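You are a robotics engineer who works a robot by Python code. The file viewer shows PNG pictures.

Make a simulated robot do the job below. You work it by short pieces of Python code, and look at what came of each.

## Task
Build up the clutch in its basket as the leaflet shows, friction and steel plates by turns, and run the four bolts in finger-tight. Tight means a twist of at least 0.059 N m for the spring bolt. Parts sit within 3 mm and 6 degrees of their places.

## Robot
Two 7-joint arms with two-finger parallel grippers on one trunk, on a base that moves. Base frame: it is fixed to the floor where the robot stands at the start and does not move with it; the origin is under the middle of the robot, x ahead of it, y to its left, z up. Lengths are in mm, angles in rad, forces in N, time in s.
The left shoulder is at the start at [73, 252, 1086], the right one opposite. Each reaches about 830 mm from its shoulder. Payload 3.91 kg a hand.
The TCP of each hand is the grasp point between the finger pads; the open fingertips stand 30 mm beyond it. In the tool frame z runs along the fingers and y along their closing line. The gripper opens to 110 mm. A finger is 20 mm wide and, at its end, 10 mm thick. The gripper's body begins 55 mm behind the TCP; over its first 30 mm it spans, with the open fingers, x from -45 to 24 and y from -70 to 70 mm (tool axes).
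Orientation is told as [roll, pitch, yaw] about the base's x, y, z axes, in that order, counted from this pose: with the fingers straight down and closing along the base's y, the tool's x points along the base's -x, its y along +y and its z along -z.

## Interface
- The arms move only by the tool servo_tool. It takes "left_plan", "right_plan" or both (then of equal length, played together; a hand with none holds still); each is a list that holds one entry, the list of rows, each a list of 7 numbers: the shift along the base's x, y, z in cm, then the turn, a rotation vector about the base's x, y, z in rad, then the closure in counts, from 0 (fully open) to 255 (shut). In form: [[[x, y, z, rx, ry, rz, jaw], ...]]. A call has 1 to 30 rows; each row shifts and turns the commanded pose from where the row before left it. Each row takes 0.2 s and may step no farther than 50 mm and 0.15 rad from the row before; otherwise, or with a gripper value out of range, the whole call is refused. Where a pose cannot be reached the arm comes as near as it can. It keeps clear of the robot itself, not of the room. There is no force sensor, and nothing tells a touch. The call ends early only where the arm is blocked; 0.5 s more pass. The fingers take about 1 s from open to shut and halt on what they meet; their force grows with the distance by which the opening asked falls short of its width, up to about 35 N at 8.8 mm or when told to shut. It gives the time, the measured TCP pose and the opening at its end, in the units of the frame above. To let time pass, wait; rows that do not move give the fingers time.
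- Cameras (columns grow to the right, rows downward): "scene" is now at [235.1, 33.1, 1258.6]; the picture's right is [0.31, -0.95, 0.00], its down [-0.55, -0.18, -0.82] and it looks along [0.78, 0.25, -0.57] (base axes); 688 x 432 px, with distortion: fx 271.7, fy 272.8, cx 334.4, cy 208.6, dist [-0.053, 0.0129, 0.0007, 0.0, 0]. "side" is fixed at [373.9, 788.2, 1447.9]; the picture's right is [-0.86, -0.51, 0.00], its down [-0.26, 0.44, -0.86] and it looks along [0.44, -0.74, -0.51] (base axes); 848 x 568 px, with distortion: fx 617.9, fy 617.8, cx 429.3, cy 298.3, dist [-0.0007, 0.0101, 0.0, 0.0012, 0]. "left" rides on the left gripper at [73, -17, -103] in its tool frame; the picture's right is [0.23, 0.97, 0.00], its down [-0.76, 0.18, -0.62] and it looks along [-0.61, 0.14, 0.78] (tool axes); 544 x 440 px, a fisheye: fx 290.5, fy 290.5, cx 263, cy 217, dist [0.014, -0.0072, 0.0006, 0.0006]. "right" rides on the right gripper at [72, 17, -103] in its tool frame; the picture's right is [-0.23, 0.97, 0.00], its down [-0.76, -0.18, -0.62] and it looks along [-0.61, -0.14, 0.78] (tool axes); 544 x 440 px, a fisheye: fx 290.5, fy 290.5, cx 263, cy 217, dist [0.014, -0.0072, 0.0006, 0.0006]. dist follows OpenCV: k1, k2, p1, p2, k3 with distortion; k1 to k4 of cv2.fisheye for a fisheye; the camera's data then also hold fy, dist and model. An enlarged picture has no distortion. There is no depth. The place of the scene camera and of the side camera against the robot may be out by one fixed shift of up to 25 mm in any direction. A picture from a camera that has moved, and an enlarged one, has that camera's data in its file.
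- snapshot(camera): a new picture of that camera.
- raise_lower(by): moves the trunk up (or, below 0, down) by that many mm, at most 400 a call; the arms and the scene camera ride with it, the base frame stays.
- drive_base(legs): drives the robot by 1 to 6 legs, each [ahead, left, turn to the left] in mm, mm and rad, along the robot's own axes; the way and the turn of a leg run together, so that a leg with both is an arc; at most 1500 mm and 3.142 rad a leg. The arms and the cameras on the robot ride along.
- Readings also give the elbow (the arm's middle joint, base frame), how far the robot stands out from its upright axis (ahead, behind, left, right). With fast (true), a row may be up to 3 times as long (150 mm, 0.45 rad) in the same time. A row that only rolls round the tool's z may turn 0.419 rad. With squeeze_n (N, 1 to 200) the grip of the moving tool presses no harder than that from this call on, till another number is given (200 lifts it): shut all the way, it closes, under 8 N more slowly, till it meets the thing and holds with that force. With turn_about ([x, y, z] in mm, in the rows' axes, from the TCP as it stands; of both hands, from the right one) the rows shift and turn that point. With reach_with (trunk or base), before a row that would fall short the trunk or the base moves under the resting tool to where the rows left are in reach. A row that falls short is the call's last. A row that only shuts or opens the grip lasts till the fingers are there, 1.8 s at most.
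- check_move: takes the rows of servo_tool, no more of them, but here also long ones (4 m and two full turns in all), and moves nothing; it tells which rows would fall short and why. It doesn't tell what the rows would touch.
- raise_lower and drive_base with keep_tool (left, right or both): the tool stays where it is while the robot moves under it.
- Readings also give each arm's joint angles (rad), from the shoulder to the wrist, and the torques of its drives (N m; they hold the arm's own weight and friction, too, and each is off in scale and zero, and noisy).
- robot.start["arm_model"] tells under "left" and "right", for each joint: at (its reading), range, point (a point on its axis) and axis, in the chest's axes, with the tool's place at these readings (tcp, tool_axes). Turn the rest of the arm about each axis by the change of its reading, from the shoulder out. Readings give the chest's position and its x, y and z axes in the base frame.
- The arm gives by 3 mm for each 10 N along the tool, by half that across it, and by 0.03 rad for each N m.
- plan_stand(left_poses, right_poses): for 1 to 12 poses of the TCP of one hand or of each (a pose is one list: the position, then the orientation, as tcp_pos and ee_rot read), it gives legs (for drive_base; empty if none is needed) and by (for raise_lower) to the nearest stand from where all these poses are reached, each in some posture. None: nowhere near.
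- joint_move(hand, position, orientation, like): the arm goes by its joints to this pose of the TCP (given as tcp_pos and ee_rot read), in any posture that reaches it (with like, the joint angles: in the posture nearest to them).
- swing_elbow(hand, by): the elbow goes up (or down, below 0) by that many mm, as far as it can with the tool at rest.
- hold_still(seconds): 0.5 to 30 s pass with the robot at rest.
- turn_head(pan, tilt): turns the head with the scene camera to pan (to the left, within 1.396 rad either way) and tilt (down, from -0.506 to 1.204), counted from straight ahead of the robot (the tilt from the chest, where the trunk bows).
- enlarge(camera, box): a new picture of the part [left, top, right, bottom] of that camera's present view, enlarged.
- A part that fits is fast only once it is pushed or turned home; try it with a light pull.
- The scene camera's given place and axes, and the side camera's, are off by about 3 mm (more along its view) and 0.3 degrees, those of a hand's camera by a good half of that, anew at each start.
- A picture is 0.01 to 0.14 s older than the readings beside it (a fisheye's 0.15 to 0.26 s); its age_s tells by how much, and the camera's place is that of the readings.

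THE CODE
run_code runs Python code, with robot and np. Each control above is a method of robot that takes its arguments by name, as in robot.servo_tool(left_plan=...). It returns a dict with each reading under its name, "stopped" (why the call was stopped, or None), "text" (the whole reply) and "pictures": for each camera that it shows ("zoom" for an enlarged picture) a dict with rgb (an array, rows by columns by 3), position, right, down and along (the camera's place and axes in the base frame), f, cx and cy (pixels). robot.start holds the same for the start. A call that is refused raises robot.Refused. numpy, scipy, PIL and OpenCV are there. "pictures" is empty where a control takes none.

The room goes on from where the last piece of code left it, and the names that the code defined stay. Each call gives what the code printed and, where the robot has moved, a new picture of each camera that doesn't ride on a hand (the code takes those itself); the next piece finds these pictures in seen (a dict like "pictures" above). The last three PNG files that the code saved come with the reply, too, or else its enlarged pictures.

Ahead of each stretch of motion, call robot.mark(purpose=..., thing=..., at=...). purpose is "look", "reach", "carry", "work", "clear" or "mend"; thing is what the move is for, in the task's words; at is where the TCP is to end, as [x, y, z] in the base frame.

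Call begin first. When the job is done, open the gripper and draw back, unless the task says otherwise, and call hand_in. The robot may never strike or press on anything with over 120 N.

Request:
begin()

```text
The code runs in /workdir/runs/start0.
clock: 0.0
left_tcp_pos: [476.5, 222.0, 1218.3]
left_ee_rot: [0.001, 0.0, -0.001]
left_opening: 109.9
left_joint angles: [2.78, 0.639, -1.571, 1.459, -1.044, 2.011, -2.201]
left_joint torques: [15.22, -2.8, 6.72, -3.59, -0.22, 0.02, 0.06]
left_elbow: [294.3, 426.2, 1265.3]
right_tcp_pos: [414.5, -123.8, 1189.3]
right_ee_rot: [-0.001, 0.0, -0.002]
right_opening: 110.2
right_joint angles: [2.585, 0.499, -1.258, 1.7, -1.033, 2.011, -1.747]
right_joint torques: [14.76, -0.16, 5.88, -3.41, 0.02, 0.05, 0.04]
right_elbow: [339.2, -385.4, 1234.8]
trunk travel left (down, up): [-350.0, 164.0]
robot x, y, heading: [-0.5, 1.0, -0.002]
stands out: [529.0, 306.0, 494.0, 459.0]
chest position: [56.2, 0.6, 1096.2]
chest axes: [[0.8595, 0.0, -0.5112], [0.0, 1.0, 0.0], [0.5112, 0.0, 0.8595]]
head pan, tilt: [0.311, 0.613]
at 0 s; pictures: scene, side
```

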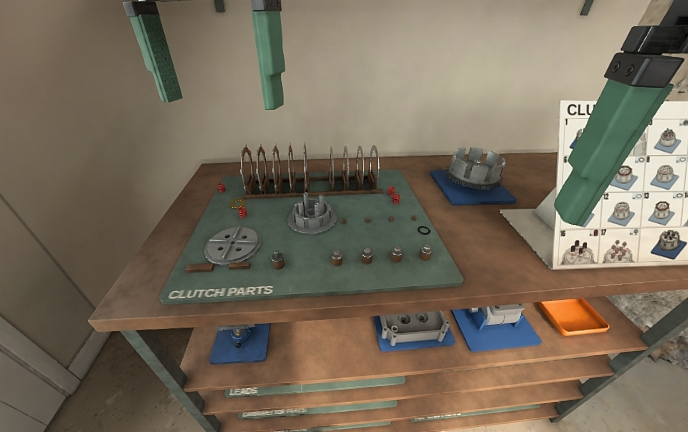

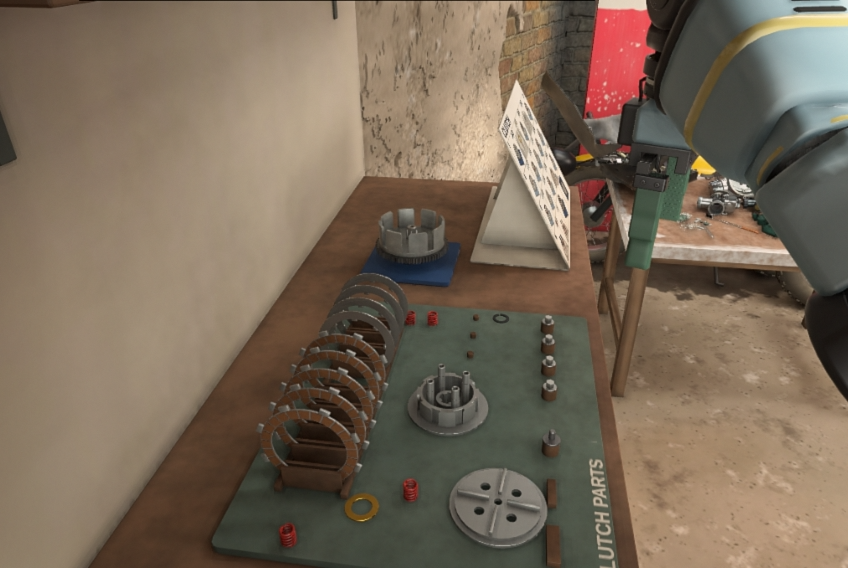

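```python
import json
print(robot.start.keys())
print(robot.start['arm_model'])
from PIL import Image
def sv(p,name):
    Image.fromarray(p['rgb']).save(name)
r=robot.snapshot(camera='left'); print(r['text']); sv(r['pictures']['left'],'l.png')
r=robot.snapshot(camera='right'); print(r['text']); sv(r['pictures']['right'],'r.png')
print({k:v for k,v in r['pictures']['right'].items() if k!='rgb'})
r=robot.enlarge(camera='scene',box=[540,90,688,280]); sv(r['pictures']['zoom'],'z.png'); print(r['text'])
print({k:v for k,v in r['pictures']['zoom'].items() if k!='rgb'})
```

```text
dict_keys(['stopped', 'text', 'clock', 'left_tcp_pos', 'left_ee_rot', 'left_opening', 'left_joint angles', 'left_joint torques', 'left_elbow', 'right_tcp_pos', 'right_ee_rot', 'right_opening', 'right_joint angles', 'right_joint torques', 'right_elbow', 'trunk travel left (down, up)', 'robot x, y, heading', 'stands out', 'chest position', 'chest axes', 'head pan, tilt', 'pictures', 'arm_model'])
{'left': {'at': [2.77996, 0.63949, -1.56992, 1.45927, -1.04406, 2.00992, -2.20069], 'range': [[-1.15192, 2.96706], [-0.40143, 2.56563], [-2.56563, 2.56563], [0.03491, 2.51327], [-2.86234, 2.86234], [-2.00713, 2.00713], [-3.00197, 3.00197]], 'point': [[20.0, 182.0, 0.0], [20.0, 252.0, 0.0], [48.3, 311.6, 74.9], [120.8, 426.6, 266.5], [152.2, 375.2, 349.8], [202.5, 222.5, 483.2], [230.7, 222.5, 435.9]], 'axis': [[0.0, -1.0, 0.0], [-0.9353, 0.0, 0.3538], [-0.2839, -0.5968, -0.7505], [0.9355, -0.0006, -0.3534], [-0.2407, 0.7309, -0.6386], [0.6939, 0.5896, 0.4133], [-0.5119, 0.0002, 0.8591]], 'slides': [False, False, False, False, False, False, False], 'tcp': [299.8, 222.4, 320.0], 'tool_axes': [[-0.8591, -0.0006, -0.5119], [-0.0004, 1.0, -0.0005], [0.5119, -0.0002, -0.8591]]}, 'right': {'at': [2.58466, 0.49847, -1.25891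, 1.69978, -1.03393, 2.00992, -1.74742], 'range': [[-1.15192, 2.96706], [-0.40143, 2.56563], [-2.56563, 2.56563], [0.03491, 2.51327], [-2.86234, 2.86234], [-2.00713, 2.00713], [-3.00197, 3.00197]], 'point': [[20.0, -182.0, 0.0], [20.0, -252.0, 0.0], [66.4, -299.7, 74.4], [173.9, -386.0, 264.6], [179.9, -309.5, 332.9], [163.3, -123.5, 426.5], [191.3, -123.4, 379.2]], 'axis': [[0.0, -1.0, 0.0], [0.8489, 0.0, -0.5286], [0.4643, -0.4781, 0.7455], [-0.8855, -0.2695, 0.3786], [-0.0794, 0.8905, 0.448], [-0.8463, 0.1773, -0.5024], [0.5105, 0.0007, -0.8598]], 'slides': [False, False, False, False, False, False, False], 'tcp': [260.3, -123.4, 263.1], 'tool_axes': [[-0.8598, 0.0016, -0.5105], [0.001, 1.0, 0.0014], [0.5105, 0.0007, -0.8598]]}}
taken
taken
{'position': array([ 342.4, -106.3, 1293.9]), 'right': array([ 2.286e-01,  9.735e-01, -2.000e-04]), 'down': array([ 0.7621, -0.1788,  0.6223]), 'along': array([ 0.6058, -0.1424, -0.7828]), 'f': 290.5, 'cx': 263.0, 'cy': 217.0, 'fy': 290.5, 'dist': array([ 0.014 , -0.0072,  0.0006,  0.0006]), 'model': 'fisheye', 'age_s': 0.212}
2.16 times; it has an f, cx and cy of its own
{'position': array([ 235.1,   33.1, 1258.6]), 'right': array([ 0.3059, -0.9521,  0.    ]), 'down': array([-0.5472, -0.1758, -0.8184]), 'along': array([ 0.7791,  0.2503, -0.5747]), 'f': 588.0, 'cx': -127.5, 'cy': 271.4, 'age_s': 0.089}
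at 0 s; pictures: l.png, r.png, z.png
```

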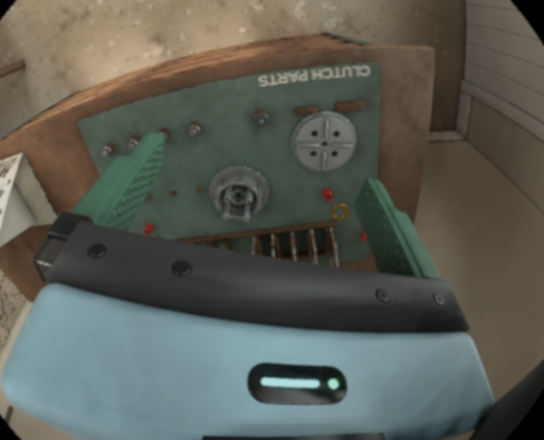

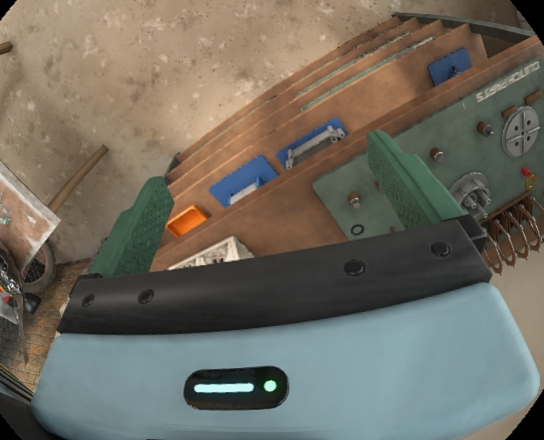

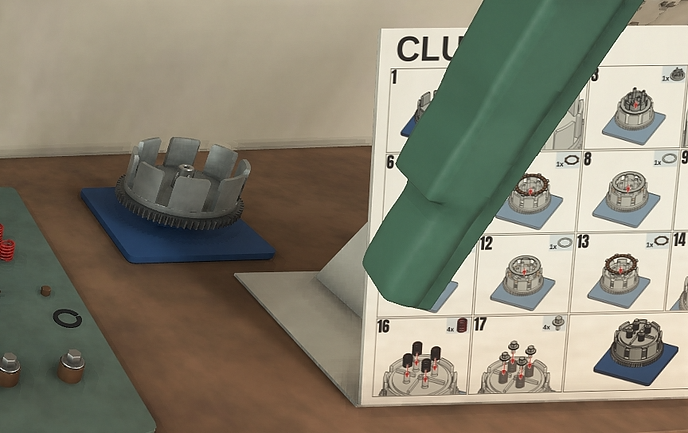

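```python
import pickle, os
P={}
def zoom(cam,box,name):
    r=robot.enlarge(camera=cam,box=box); p=r['pictures']['zoom']; P[name]=p; sv(p,name+'.png'); return p
zoom('side',[230,260,440,510],'s_rack')
zoom('side',[400,290,610,440],'s_hub')
zoom('side',[350,180,480,290],'s_bask')
```

```text
at 0 s; pictures: s_rack.png, s_hub.png, s_bask.png
```

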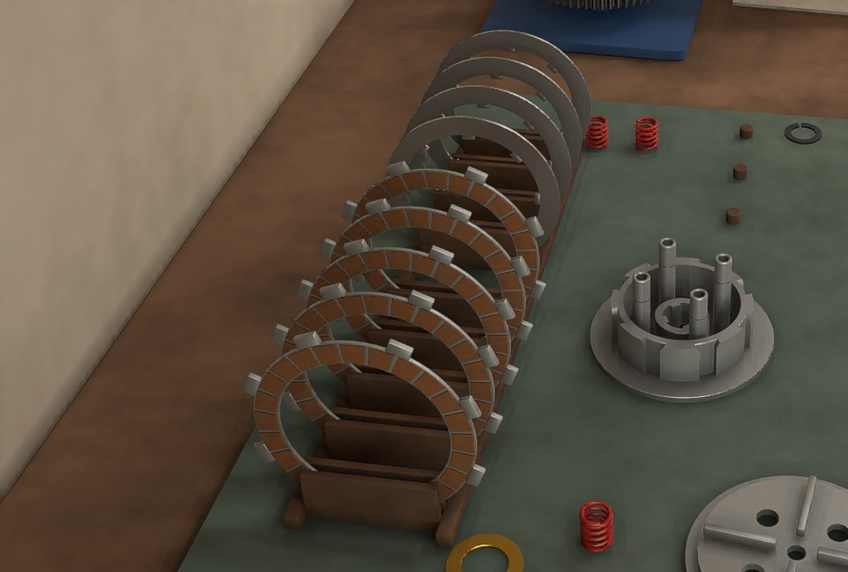

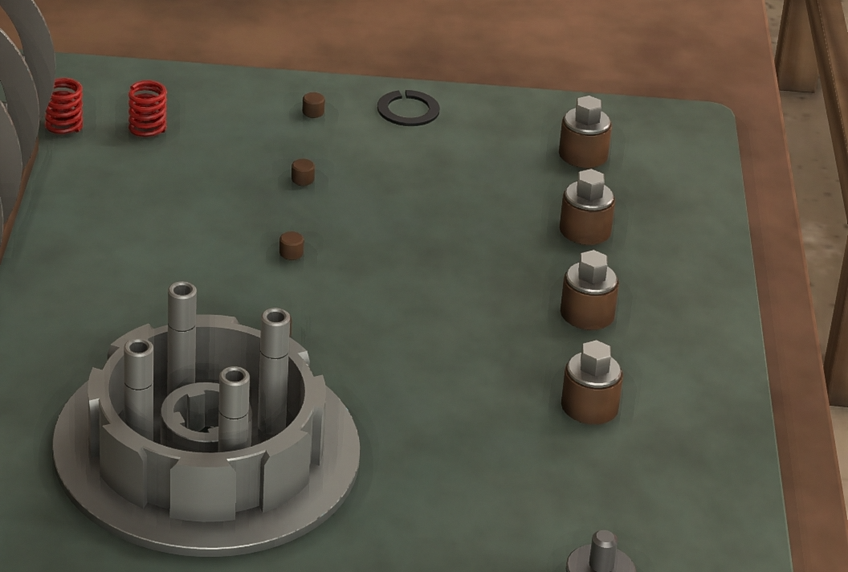

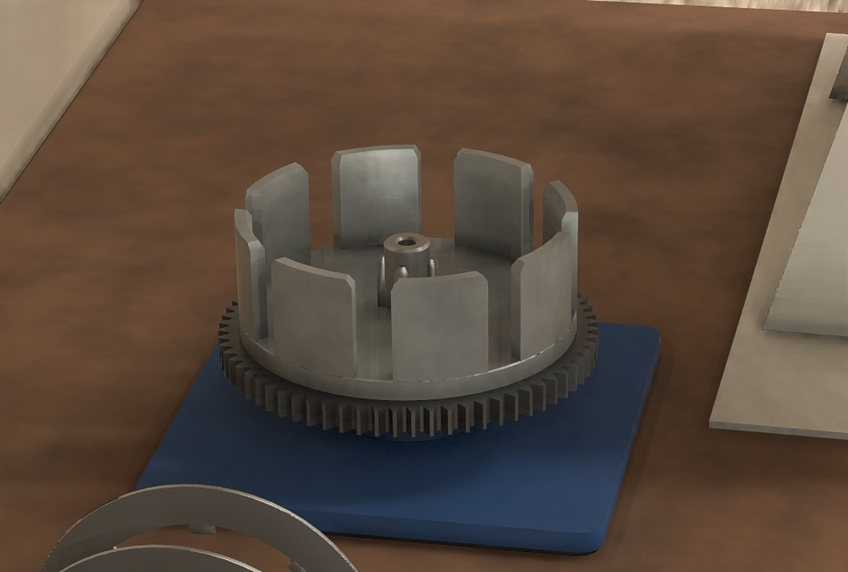

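```python
zoom('scene',[205,135,325,225],'c_rackL')
zoom('scene',[320,135,440,245],'c_rackR')
zoom('scene',[175,190,345,290],'c_pp')
```

```text
at 0 s; pictures: c_rackL.png, c_rackR.png, c_pp.png
```

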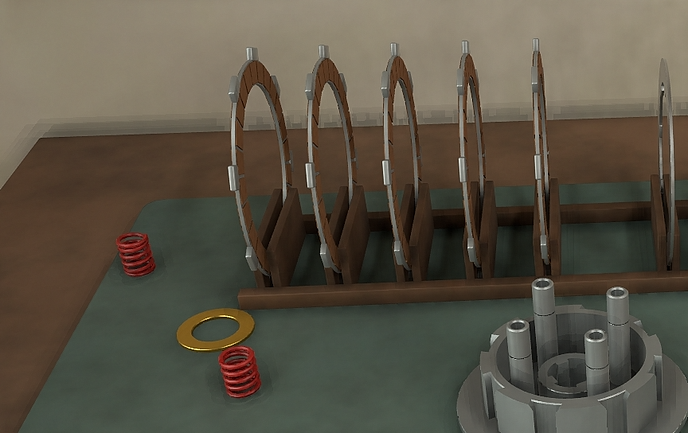

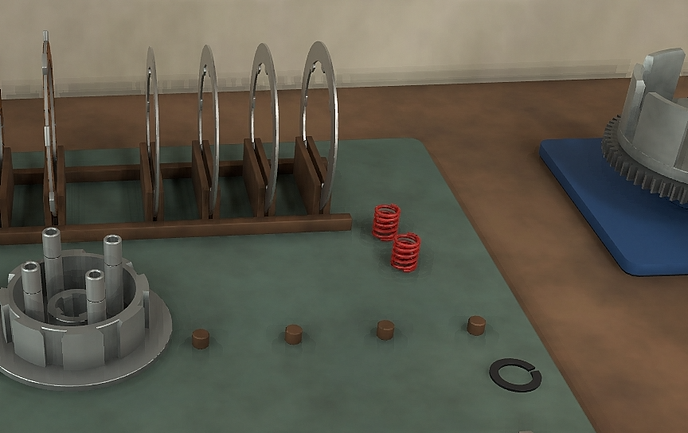

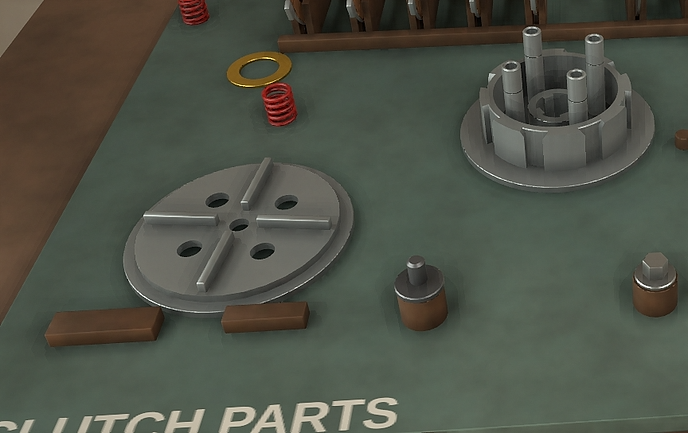

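```python
P['scene0']=robot.start['pictures']['scene']; P['side0']=robot.start['pictures']['side']
zoom('scene',[435,135,525,215],'c_bask')
zoom('scene',[320,205,440,280],'c_bolts')
robot.mark(purpose='look',thing='leaflet',at=[414.5,-123.8,1189.3])
r=robot.turn_head(pan=-0.45,tilt=0.45); print(r['text'])
```

```text
clock: 1.5
left_tcp_pos: [476.5, 222.0, 1218.3]
left_ee_rot: [0.001, 0.0, -0.001]
left_opening: 109.9
left_joint angles: [2.78, 0.639, -1.571, 1.459, -1.044, 2.011, -2.201]
left_joint torques: [15.29, -2.6, 6.87, -2.84, -0.22, 0.03, 0.18]
left_elbow: [294.3, 426.2, 1265.3]
right_tcp_pos: [414.5, -123.8, 1189.3]
right_ee_rot: [-0.001, 0.0, -0.002]
right_opening: 110.2
right_joint angles: [2.585, 0.499, -1.258, 1.7, -1.033, 2.011, -1.747]
right_joint torques: [14.53, -0.56, 5.66, -3.44, -0.06, 0.1, 0.03]
right_elbow: [339.2, -385.4, 1234.8]
trunk travel left (down, up): [-350.0, 164.0]
robot x, y, heading: [-0.5, 1.0, -0.002]
stands out: [529.0, 306.0, 494.0, 459.0]
chest position: [56.2, 0.6, 1096.2]
chest axes: [[0.8595, 0.0, -0.5112], [0.0, 1.0, 0.0], [0.5112, 0.0, 0.8595]]
head pan, tilt: [-0.449, 0.449]
at 2 s; pictures: scene, side, c_bask.png, c_bolts.png
```

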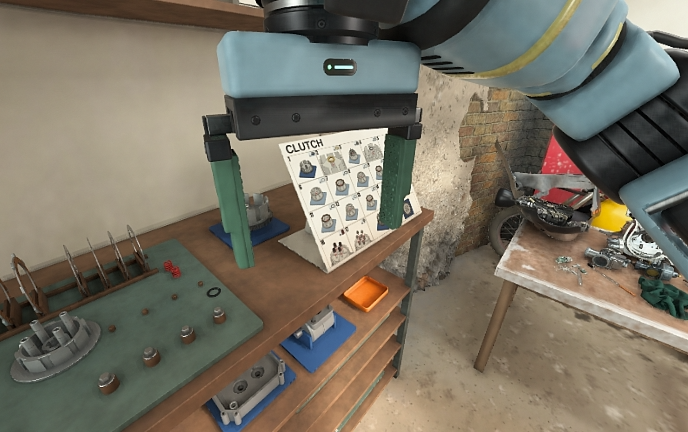

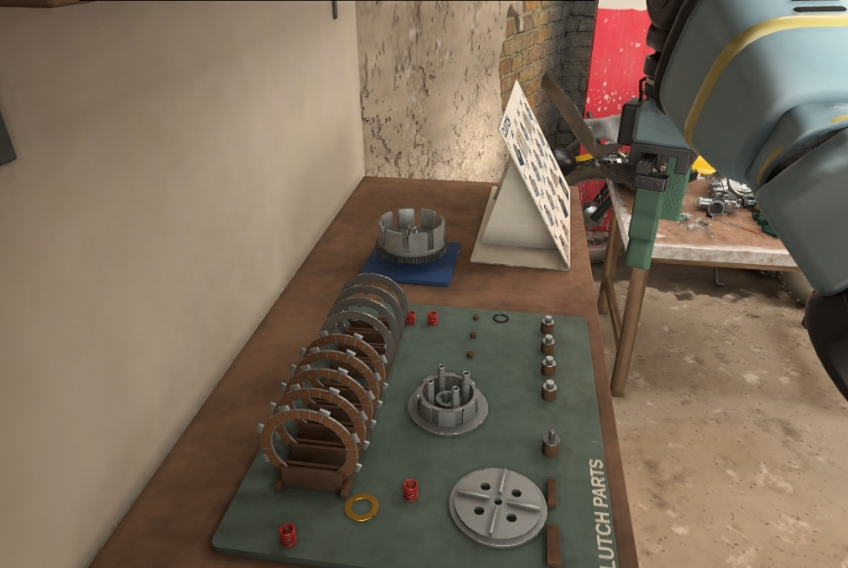

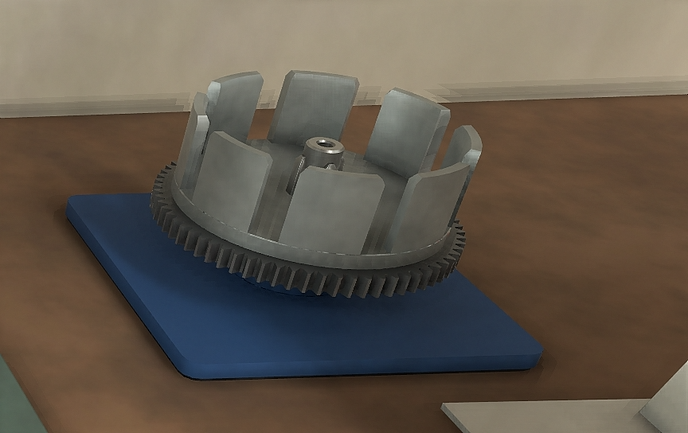

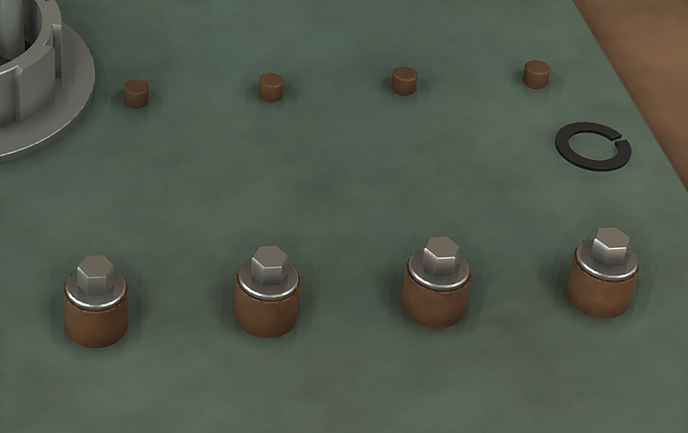

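```python
P['scene1']=seen['scene']
zoom('scene',[275,125,425,280],'lf_all')
zoom('scene',[280,135,390,205],'lf_top')
zoom('scene',[295,195,420,275],'lf_bot')
```

```text
at 2 s; pictures: lf_all.png, lf_top.png, lf_bot.png
```

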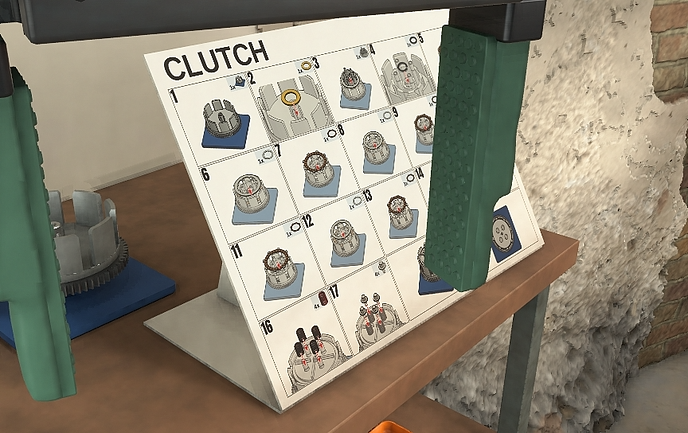

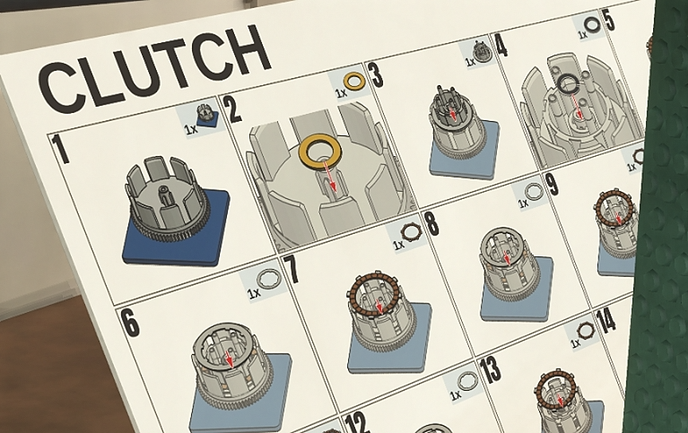

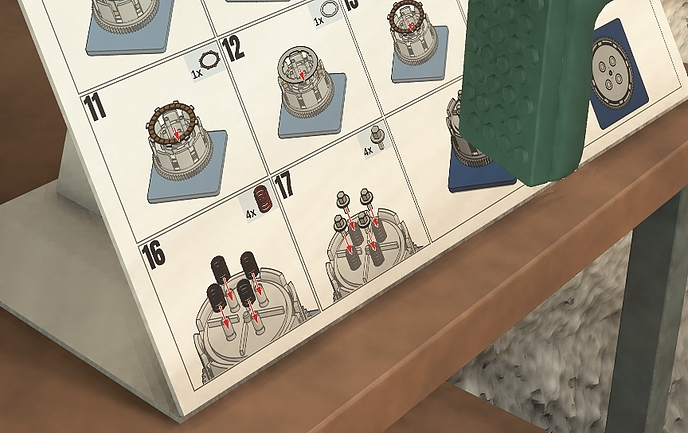

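```python
import cv2
def ray(p,u,v):
    f=p['f']; fy=p.get('fy',f)
    x=(u-p['cx'])/f; y=(v-p['cy'])/fy
    if 'dist' in p and p['dist'] is not None:
        K=np.array([[f,0,p['cx']],[0,fy,p['cy']],[0,0,1.]])
        pt=np.array([[[u,v]]],float)
        if p.get('model')=='fisheye':
            x,y=cv2.fisheye.undistortPoints(pt,K,np.array(p['dist'],float))[0,0]
        else:
            x,y=cv2.undistortPoints(pt,K,np.array(p['dist'],float))[0,0]
    d=np.array(p['along'])+x*np.array(p['right'])+y*np.array(p['down'])
    return np.array(p['position'],float), d/np.linalg.norm(d)
def proj(p,X):
    X=np.atleast_2d(np.array(X,float))-np.array(p['position'])
    c=np.stack([X@np.array(p['right']),X@np.array(p['down']),X@np.array(p['along'])],1)
    f=p['f']; fy=p.get('fy',f)
    if 'dist' in p and p['dist'] is not None:
        K=np.array([[f,0,p['cx']],[0,fy,p['cy']],[0,0,1.]])
        if p.get('model')=='fisheye':
            return cv2.fisheye.projectPoints(c[None],np.zeros(3),np.zeros(3),K,np.array(p['dist'],float))[0][0]
        return cv2.projectPoints(c,np.zeros(3),np.zeros(3),K,np.array(p['dist'],float))[0][:,0]
    return np.stack([p['cx']+f*c[:,0]/c[:,2],p['cy']+fy*c[:,1]/c[:,2]],1)
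def onz(p,u,v,z):
    o,d=ray(p,u,v); return o+d*(z-o[2])/d[2]
def tri(*obs):
    A=np.zeros((3,3));b=np.zeros(3);R=[]
    for p,u,v in obs:
        o,d=ray(p,u,v); M=np.eye(3)-np.outer(d,d); A+=M; b+=M@o; R.append((o,M))
    X=np.linalg.solve(A,b)
    return X,[round(float(np.linalg.norm(M@(X-o))),2) for o,M in R]
np.set_printoptions(precision=2,suppress=True,linewidth=150)
print('shaft top',tri((P['s_bask'],406,241),(P['c_bask'],324,144)))
for a,b in [((182,290),(532,31)),((276,317),(595,39)),((138,347),(512,66)),((233,375),(577,74))]:
    pass
print({k:v for k,v in P['s_hub'].items() if k!='rgb'})
print({k:v for k,v in P['side0'].items() if k!='rgb'})
print('bolt4',tri((P['s_hub'],589,102),(P['c_bolts'],611,238)))
print('bolt3',tri((P['s_hub'],591,176),(P['c_bolts'],442,247)))
print('bolt2',tri((P['s_hub'],593,257),(P['c_bolts'],270,256)))
print('bolt1',tri((P['s_hub'],596,348),(P['c_bolts'],95,266)))
print('clip',tri((P['s_hub'],408,107),(P['c_bolts'],593,145)))
print('washer',tri((P['s_rack'],485,565),(P['c_rackL'],215,328)))
zoom('side',[490,75,600,275],'s_leaf')
zoom('side',[440,430,600,560],'s_pp')
zoom('side',[260,460,440,568],'s_wash')
```

```text
shaft top (array([ 953.19, -123.61,  963.71]), [1.85, 1.85])
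{'position': array([ 373.9,  788.2, 1447.9]), 'right': array([-0.86, -0.51,  0.  ]), 'down': array([-0.26,  0.44, -0.86]), 'along': array([ 0.44, -0.74, -0.51]), 'f': 2354.3, 'cx': 135.9, 'cy': 31.5, 'age_s': 0.098}
{'position': array([ 373.9,  788.2, 1447.9]), 'right': array([-0.86, -0.51,  0.  ]), 'down': array([-0.26,  0.44, -0.86]), 'along': array([ 0.44, -0.74, -0.51]), 'f': 617.9, 'cx': 429.3, 'cy': 298.3, 'fy': 617.8, 'dist': array([-0.  ,  0.01,  0.  ,  0.  ,  0.  ]), 'model': 'radial', 'age_s': 0.098}
bolt4 (array([631.61, -16.77, 922.7 ]), [1.78, 1.78])
bolt3 (array([611.05,  33.84, 922.54]), [1.66, 1.66])
bolt2 (array([590.45,  84.59, 922.64]), [1.73, 1.73])
bolt1 (array([569.54, 135.43, 922.55]), [1.74, 1.74])
clip (array([710.42, -12.17, 897.37]), [1.53, 1.53])
washer (array([678.79, 420.37, 896.21]), [1.08, 1.08])
at 2 s; pictures: s_leaf.png, s_pp.png, s_wash.png
```

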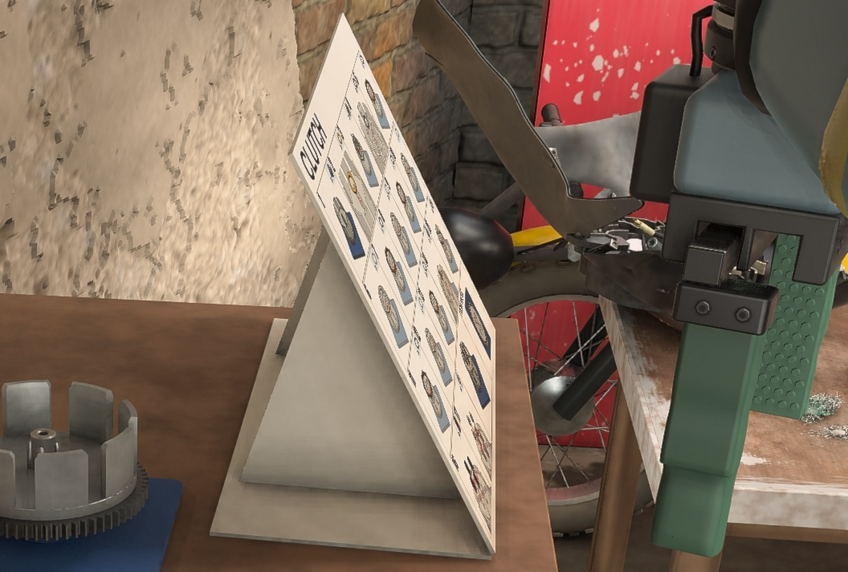

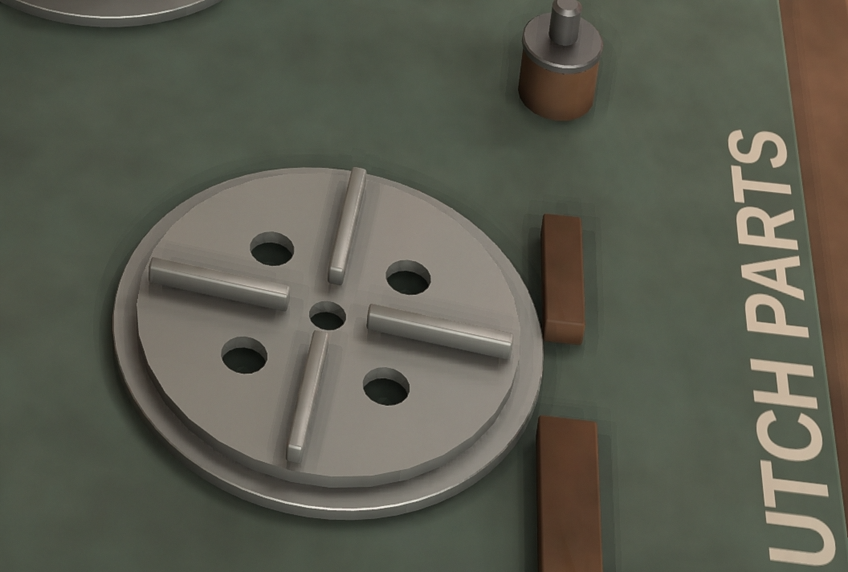

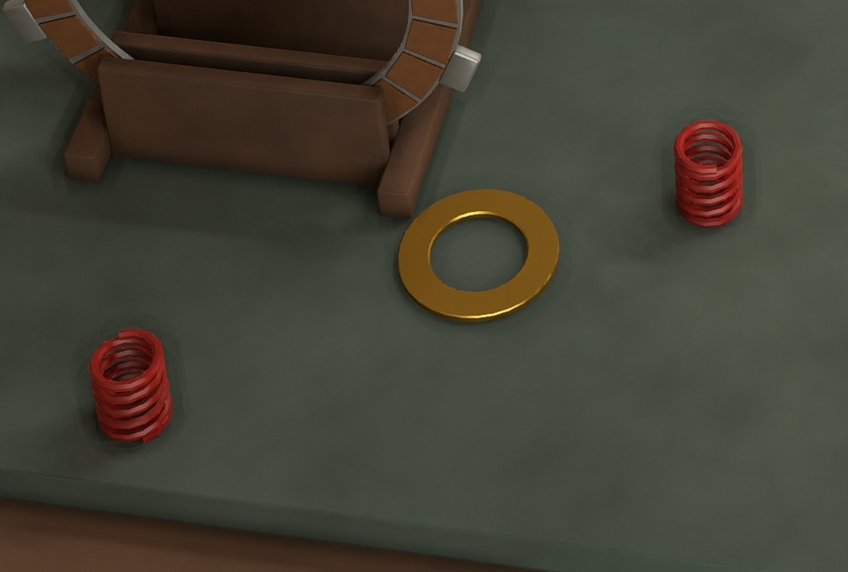

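```python
def zc(cam,X,name,mag=6,pic=None):
    # enlarge round a 3D point or pixel
    base=pic if pic is not None else robot.snapshot(camera=cam)['pictures'][cam]
    H,W=base['rgb'].shape[:2]
    u,v=(proj(base,X)[0] if len(X)==3 else X)
    w=W/mag/2;h=H/mag/2
    u=min(max(u,w),W-w); v=min(max(v,h),H-h)
    return zoom(cam,[float(u-w),float(v-h),float(u+w),float(v+h)],name)
zc('side',(448,398),'s6_hub',pic=P['side0'])
zc('side',(412,240),'s6_bask',pic=P['side0'])
zc('side',(310,450),'s6_fr',pic=P['side0'])
for k in ['s6_hub','s6_bask','s6_fr']: print(P[k]['f'],P[k]['cx'],P[k]['cy'],P[k]['rgb'].shape)
```

```text
3704.6 312.0 -312.1 (572, 848, 3)
3704.6 527.7 635.3 (572, 848, 3)
3700.2 1139.1 -623.1 (572, 848, 3)
at 2 s; pictures: s6_hub.png, s6_bask.png, s6_fr.png
```

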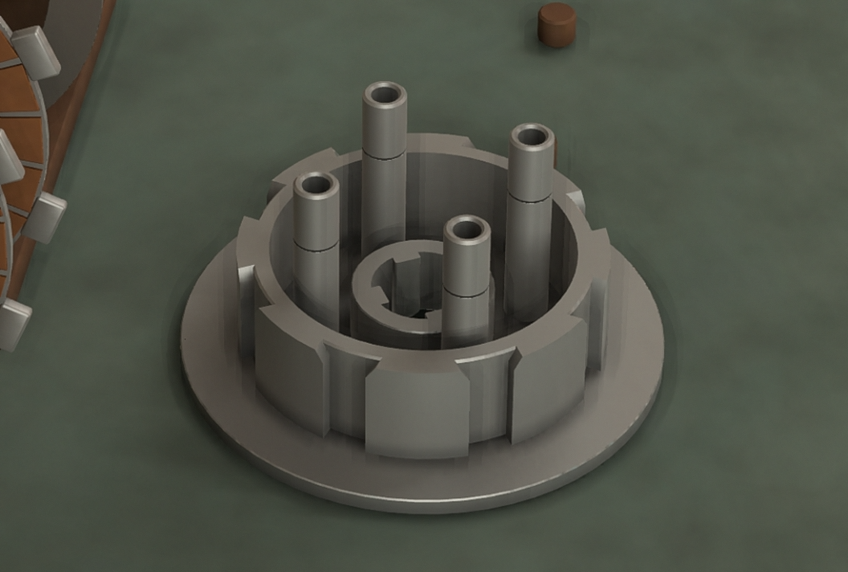

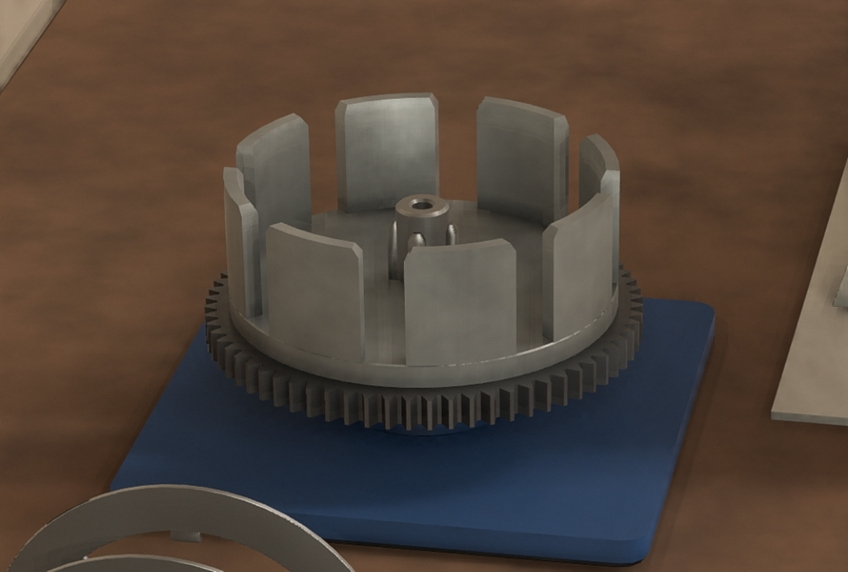

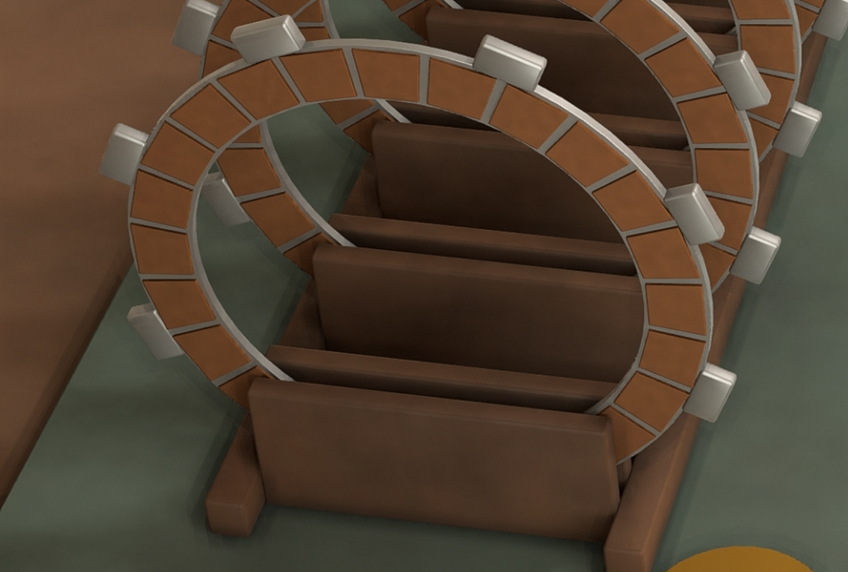

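```python
P['left0']=robot.snapshot(camera='left')['pictures']['left']
P['right0']=robot.snapshot(camera='right')['pictures']['right']
zc('left',(240,195),'l0_hub',mag=5,pic=P['left0'])
zc('left',(325,165),'l0_pp',mag=3.5,pic=P['left0'])
zc('left',(150,160),'l0_bolts',mag=3.5,pic=P['left0'])
for k in ['l0_hub','l0_pp','l0_bolts']: print({a:b for a,b in P[k].items() if a!='rgb'},P[k]['rgb'].shape)
```

```text
{'position': array([ 406.1,  205.9, 1319.8]), 'right': array([-0.23,  0.97, -0.  ]), 'down': array([0.76, 0.18, 0.62]), 'along': array([ 0.61,  0.14, -0.78]), 'f': 1402.8, 'cx': 389.0, 'cy': 383.0, 'age_s': 0.187} (544, 544, 3)
{'position': array([ 406.1,  205.9, 1319.8]), 'right': array([-0.23,  0.97, -0.  ]), 'down': array([0.76, 0.18, 0.62]), 'along': array([ 0.61,  0.14, -0.78]), 'f': 894.0, 'cx': 50.9, 'cy': 456.3, 'age_s': 0.187} (544, 544, 3)
{'position': array([ 406.1,  205.9, 1319.8]), 'right': array([-0.23,  0.97, -0.  ]), 'down': array([0.76, 0.18, 0.62]), 'along': array([ 0.61,  0.14, -0.78]), 'f': 777.0, 'cx': 638.5, 'cy': 463.4, 'age_s': 0.187} (544, 544, 3)
at 2 s; pictures: l0_hub.png, l0_pp.png, l0_bolts.png
```

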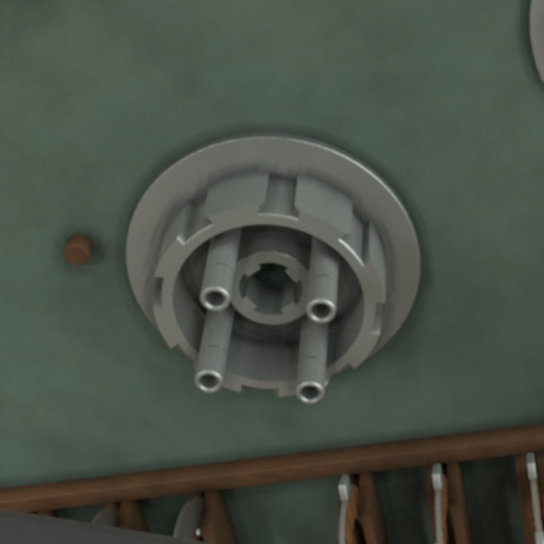

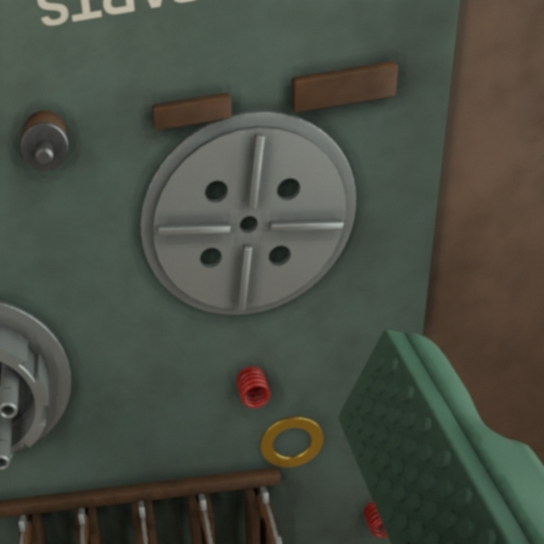

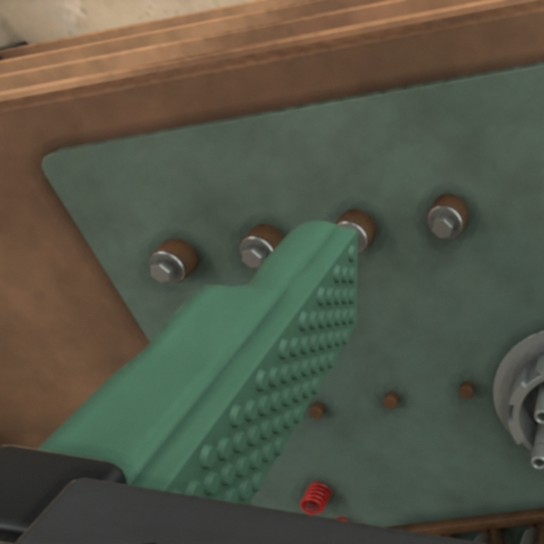

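```python
from scipy.optimize import least_squares
from scipy.spatial.transform import Rotation as Rot
OB={
'pBR':[('s6_hub',385,93),('c_pp',595,39),('c_rackL',618,292),('l0_hub',208,380)],
'pFR':[('s6_hub',532,135),('c_pp',577,74),('c_rackL',596,335),('l0_hub',215,297)],
'pBL':[('s6_hub',316,183),('c_pp',532,31),('c_rackL',543,283),('l0_hub',311,392)],
'pFL':[('s6_hub',466,227),('c_pp',512,66),('c_rackL',518,326),('l0_hub',321,310)],
'hC':[('s_pp',327,316),('c_pp',239,225),('l0_pp',248,223)],
'hBR':[('s_pp',271,248),('c_pp',286,202),('l0_pp',210,257)],
'hFR':[('s_pp',408,277),('c_pp',262,251),('l0_pp',216,190)],
'hBL':[('s_pp',244,355),('c_pp',217,200),('l0_pp',280,255)],
'hFL':[('s_pp',386,386),('c_pp',189,249),('l0_pp',289,188)],
'wash':[('s_wash',479,253),('c_rackL',215,328),('l0_pp',292,442)],
'push':[('s_hub',603,536),('c_pp',416,261),('l0_pp',44,155)],
'b4':[('s_hub',589,102),('c_bolts',611,238),('l0_bolts',164,272)],
'b3':[('s_hub',591,176),('c_bolts',442,247),('l0_bolts',254,257)],
'b2':[('s_hub',593,257),('c_bolts',270,256)],
'b1':[('s_hub',596,348),('c_bolts',95,266),('l0_bolts',445,225)],
'peg1':[('c_bolts',136,86),('l0_bolts',467,391),('l0_hub',76,253)],
'peg2':[('c_bolts',271,80),('s_hub',291,240),('l0_bolts',391,402)],
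'peg3':[('c_bolts',404,73),('s_hub',302,166),('l0_bolts',316,412)],
'peg4':[('c_bolts',537,67),('s_hub',313,99)],
'shaft':[('s6_bask',422,205),('c_bask',324,144)],
'clip':[('s_hub',408,107),('c_bolts',593,145)],
}
def camof(n):
    return {'s':'side','c':'scene','l':'left','r':'right'}[n[0]]
def adj(p,e,shift=None):
    # e: 3 translation, 3 rotation (deg) in the camera's own axes
    q=dict(p); A=np.array([p['right'],p['down'],p['along']],float).T
    U,_,Vt=np.linalg.svd(A); A=U@Vt
    q['position']=np.array(p['position'],float)+A@e[:3]+(0 if shift is None else shift)
    B=A@Rot.from_rotvec(np.radians(e[3:6])).as_matrix()
    q['right'],q['down'],q['along']=B.T
    return q
names=list(OB)
def unpack(x):
    return {'side':x[0:6],'scene':x[6:12],'left':x[12:18]},x[18:21],x[21:].reshape(-1,3)
def res(x):
    E,sh,X=unpack(x); out=[]
    for n,Xi in zip(names,X):
        for pn,u,v in OB[n]:
            c=camof(pn); q=adj(P[pn],E[c],sh if c in('side','scene') else None)
            out+=list((proj(q,Xi)[0]-[u,v])/1.0)
    for c in ('side','scene'): out+=list(E[c]/[2,2,4,.2,.2,.2])
    out+=list(E['left']/[1.2,1.2,2,.2,.2,.2]); out+=list(sh/15)
    return np.array(out)
x0=np.r_[np.zeros(21),np.concatenate([tri(*[(P[a],u,v) for a,u,v in OB[n]])[0] for n in names])]
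s=least_squares(res,x0); E,sh,X=unpack(s.x)
print(E,sh,np.sqrt(np.mean(s.fun**2)))
C=np.linalg.inv(s.jac.T@s.jac); print(np.sqrt(np.diag(C))[:24])
for n,Xi in zip(names,X): print(n,Xi)
```

```text
{'side': array([ 0.24,  0.79, -0.32, -0.04, -0.07,  0.22]), 'scene': array([ 0.47, -0.7 ,  1.  ,  0.17, -0.05,  0.04]), 'left': array([ 0.01, -0.03, -0.33,  0.36, -0.1 , -0.03])} [ 15.19   1.2  -11.74] 0.5130130312582982
[1.88 1.69 3.44 0.12 0.15 0.14 1.91 1.73 2.71 0.15 0.14 0.12 1.2  1.2  1.98 0.17 0.15 0.12 2.9  2.52 2.87 2.6  1.8  2.91]
pBR [713.64 211.96 936.26]
pFR [678.27 209.03 936.37]
pBL [710.52 247.54 936.42]
pFL [675.55 244.16 936.18]
hC [566.06 344.65 891.05]
hBR [587.9  332.14 891.39]
hFR [553.43 322.99 891.36]
hBL [578.51 366.5  891.42]
hFL [544.22 357.29 891.36]
wash [695.43 423.17 885.22]
push [547.21 234.62 916.84]
b4 [648.21 -14.16 910.32]
b3 [627.61  36.35 910.26]
b2 [607.11  87.07 910.36]
b1 [585.99 138.13 910.29]
peg1 [701.63 157.69 892.55]
peg2 [722.15 110.17 891.17]
peg3 [741.74  62.18 891.56]
peg4 [761.2   13.94 891.57]
shaft [ 968.12 -120.75  952.64]
clip [726.87  -9.66 885.5 ]
at 2 s; pictures: none, as the robot has not moved
```

```python
from PIL import ImageDraw
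R0=np.array([[-1,0,0],[0,1,0],[0,0,-1.]])  # columns: tool x,y,z in base
def toolR(rpy): return Rot.from_euler('xyz',rpy).as_matrix()@R0
CAL={'side':E['side'].copy(),'scene':E['scene'].copy(),'left':E['left'].copy(),'right':np.zeros(6)}; SH=sh.copy()
def cal(p,c): return adj(p,CAL[c],SH if c in('side','scene') else None)
def draw(p,lines,name,scale=1,col=(255,255,0)):
    im=Image.fromarray(p['rgb'])
    if scale!=1: im=im.resize((int(im.width*scale),int(im.height*scale)),Image.BICUBIC)
    im=np.array(im)
    for L in lines:
        c=col
        if isinstance(L,tuple): L,c=L
        uv=(proj(p,L)+0.5)*scale-0.5
        cv2.polylines(im,[np.round(uv*16).astype(np.int32)],False,c,1,cv2.LINE_AA,4)
    Image.fromarray(im).save(name)
def finger_lines(pos,rpy,op):
    R=toolR(rpy); out=[]
    for s in (1,-1):
        y0=s*op/2;y1=s*(op/2+10)
        for L in ([[-10,y0,-55],[-10,y0,30],[10,y0,30],[10,y0,-55]],[[-10,y1,0],[-10,y1,30],[10,y1,30],[10,y1,0]],[[-10,y0,30],[-10,y1,30]],[[10,y0,30],[10,y1,30]],[[-10,y0,0],[10,y0,0]]):
            out.append(np.array(L)@R.T+pos)
    return out
st=robot.start
fr=finger_lines(st['right_tcp_pos'],st['right_ee_rot'],st['right_opening']); fl=finger_lines(st['left_tcp_pos'],st['left_ee_rot'],st['left_opening'])
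p=zoom('scene',[190,90,440,280],'c_fing'); draw(cal(p,'scene'),fr,'o1.png',1.5)
p=zoom('side',[590,130,760,280],'s_fing'); draw(cal(p,'side'),fr+fl,'o2.png',1.3)
draw(cal(P['scene0'],'scene'),fr+fl,'o3.png',2)
os.remove('c_fing.png');os.remove('s_fing.png')
```

```text
at 2 s; pictures: o1.png, o2.png, o3.png
```

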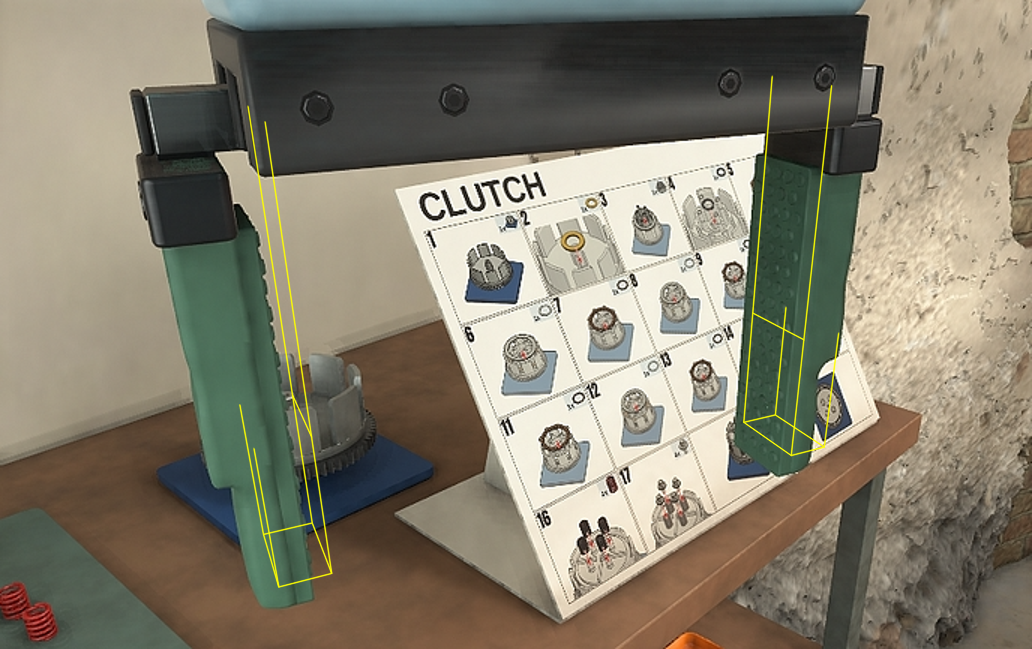

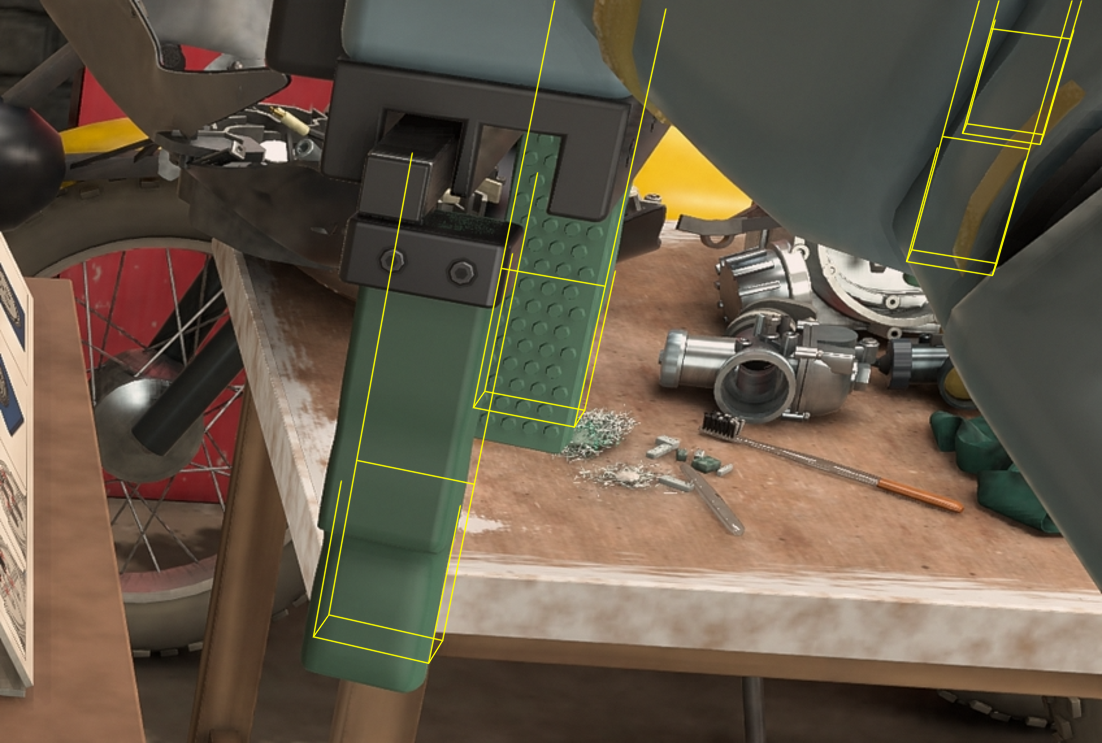

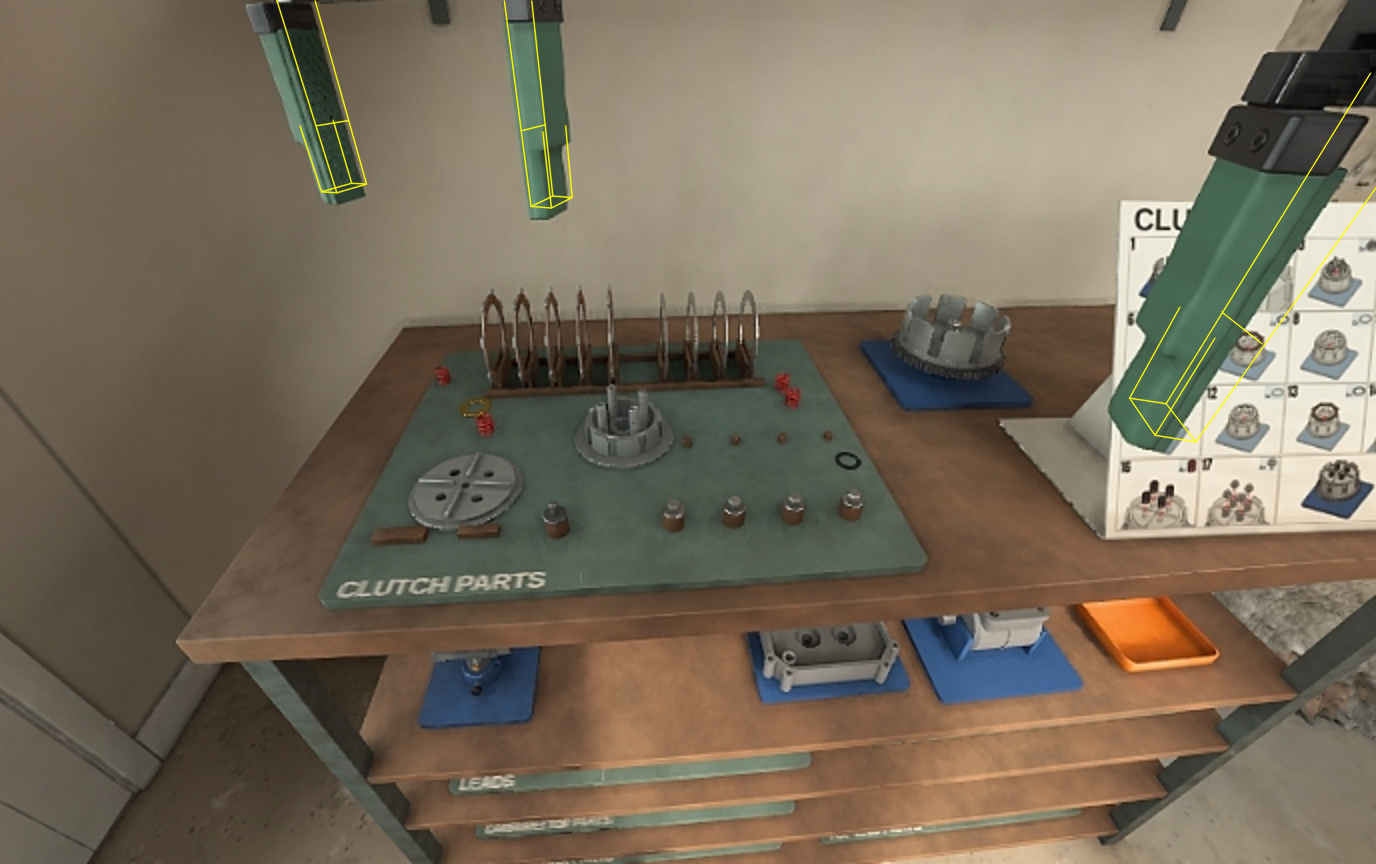

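```python
def tp(side,v,st=None):
    st=st or robot.start
    return np.array(st[side+'_tcp_pos'])+toolR(st[side+'_ee_rot'])@np.array(v,float)
def montage(names,out,cols=2):
    ims=[P[n]['rgb'] if isinstance(n,str) else n for n in names]
    h=max(i.shape[0] for i in ims); w=max(i.shape[1] for i in ims)
    rows=(len(ims)+cols-1)//cols
    M=np.zeros((h*rows,w*cols,3),np.uint8)
    for k,i in enumerate(ims): M[(k//cols)*h:(k//cols)*h+i.shape[0],(k%cols)*w:(k%cols)*w+i.shape[1]]=i
    Image.fromarray(M).save(out)
def zq(cam,box,name):
    p=robot.enlarge(camera=cam,box=[float(b) for b in box])['pictures']['zoom']; P[name]=p; return p
zq('scene',[205,205,320,277],'c_fA'); zq('scene',[335,165,450,237],'c_fB')
montage(['c_fA','c_fB'],'o1.png')
zq('right',[100,160,210,270],'r_fB'); zq('right',[350,115,460,225],'r_fA')
montage(['r_fB','r_fA'],'o2.png')
zq('side',[590,185,731,280],'s_fAB'); sv(P['s_fAB'],'o3.png')
for k in ['r_fB','r_fA']: print(P[k]['rgb'].shape)
```

```text
(544, 544, 3)
(544, 544, 3)
at 2 s; pictures: o1.png, o2.png, o3.png
```

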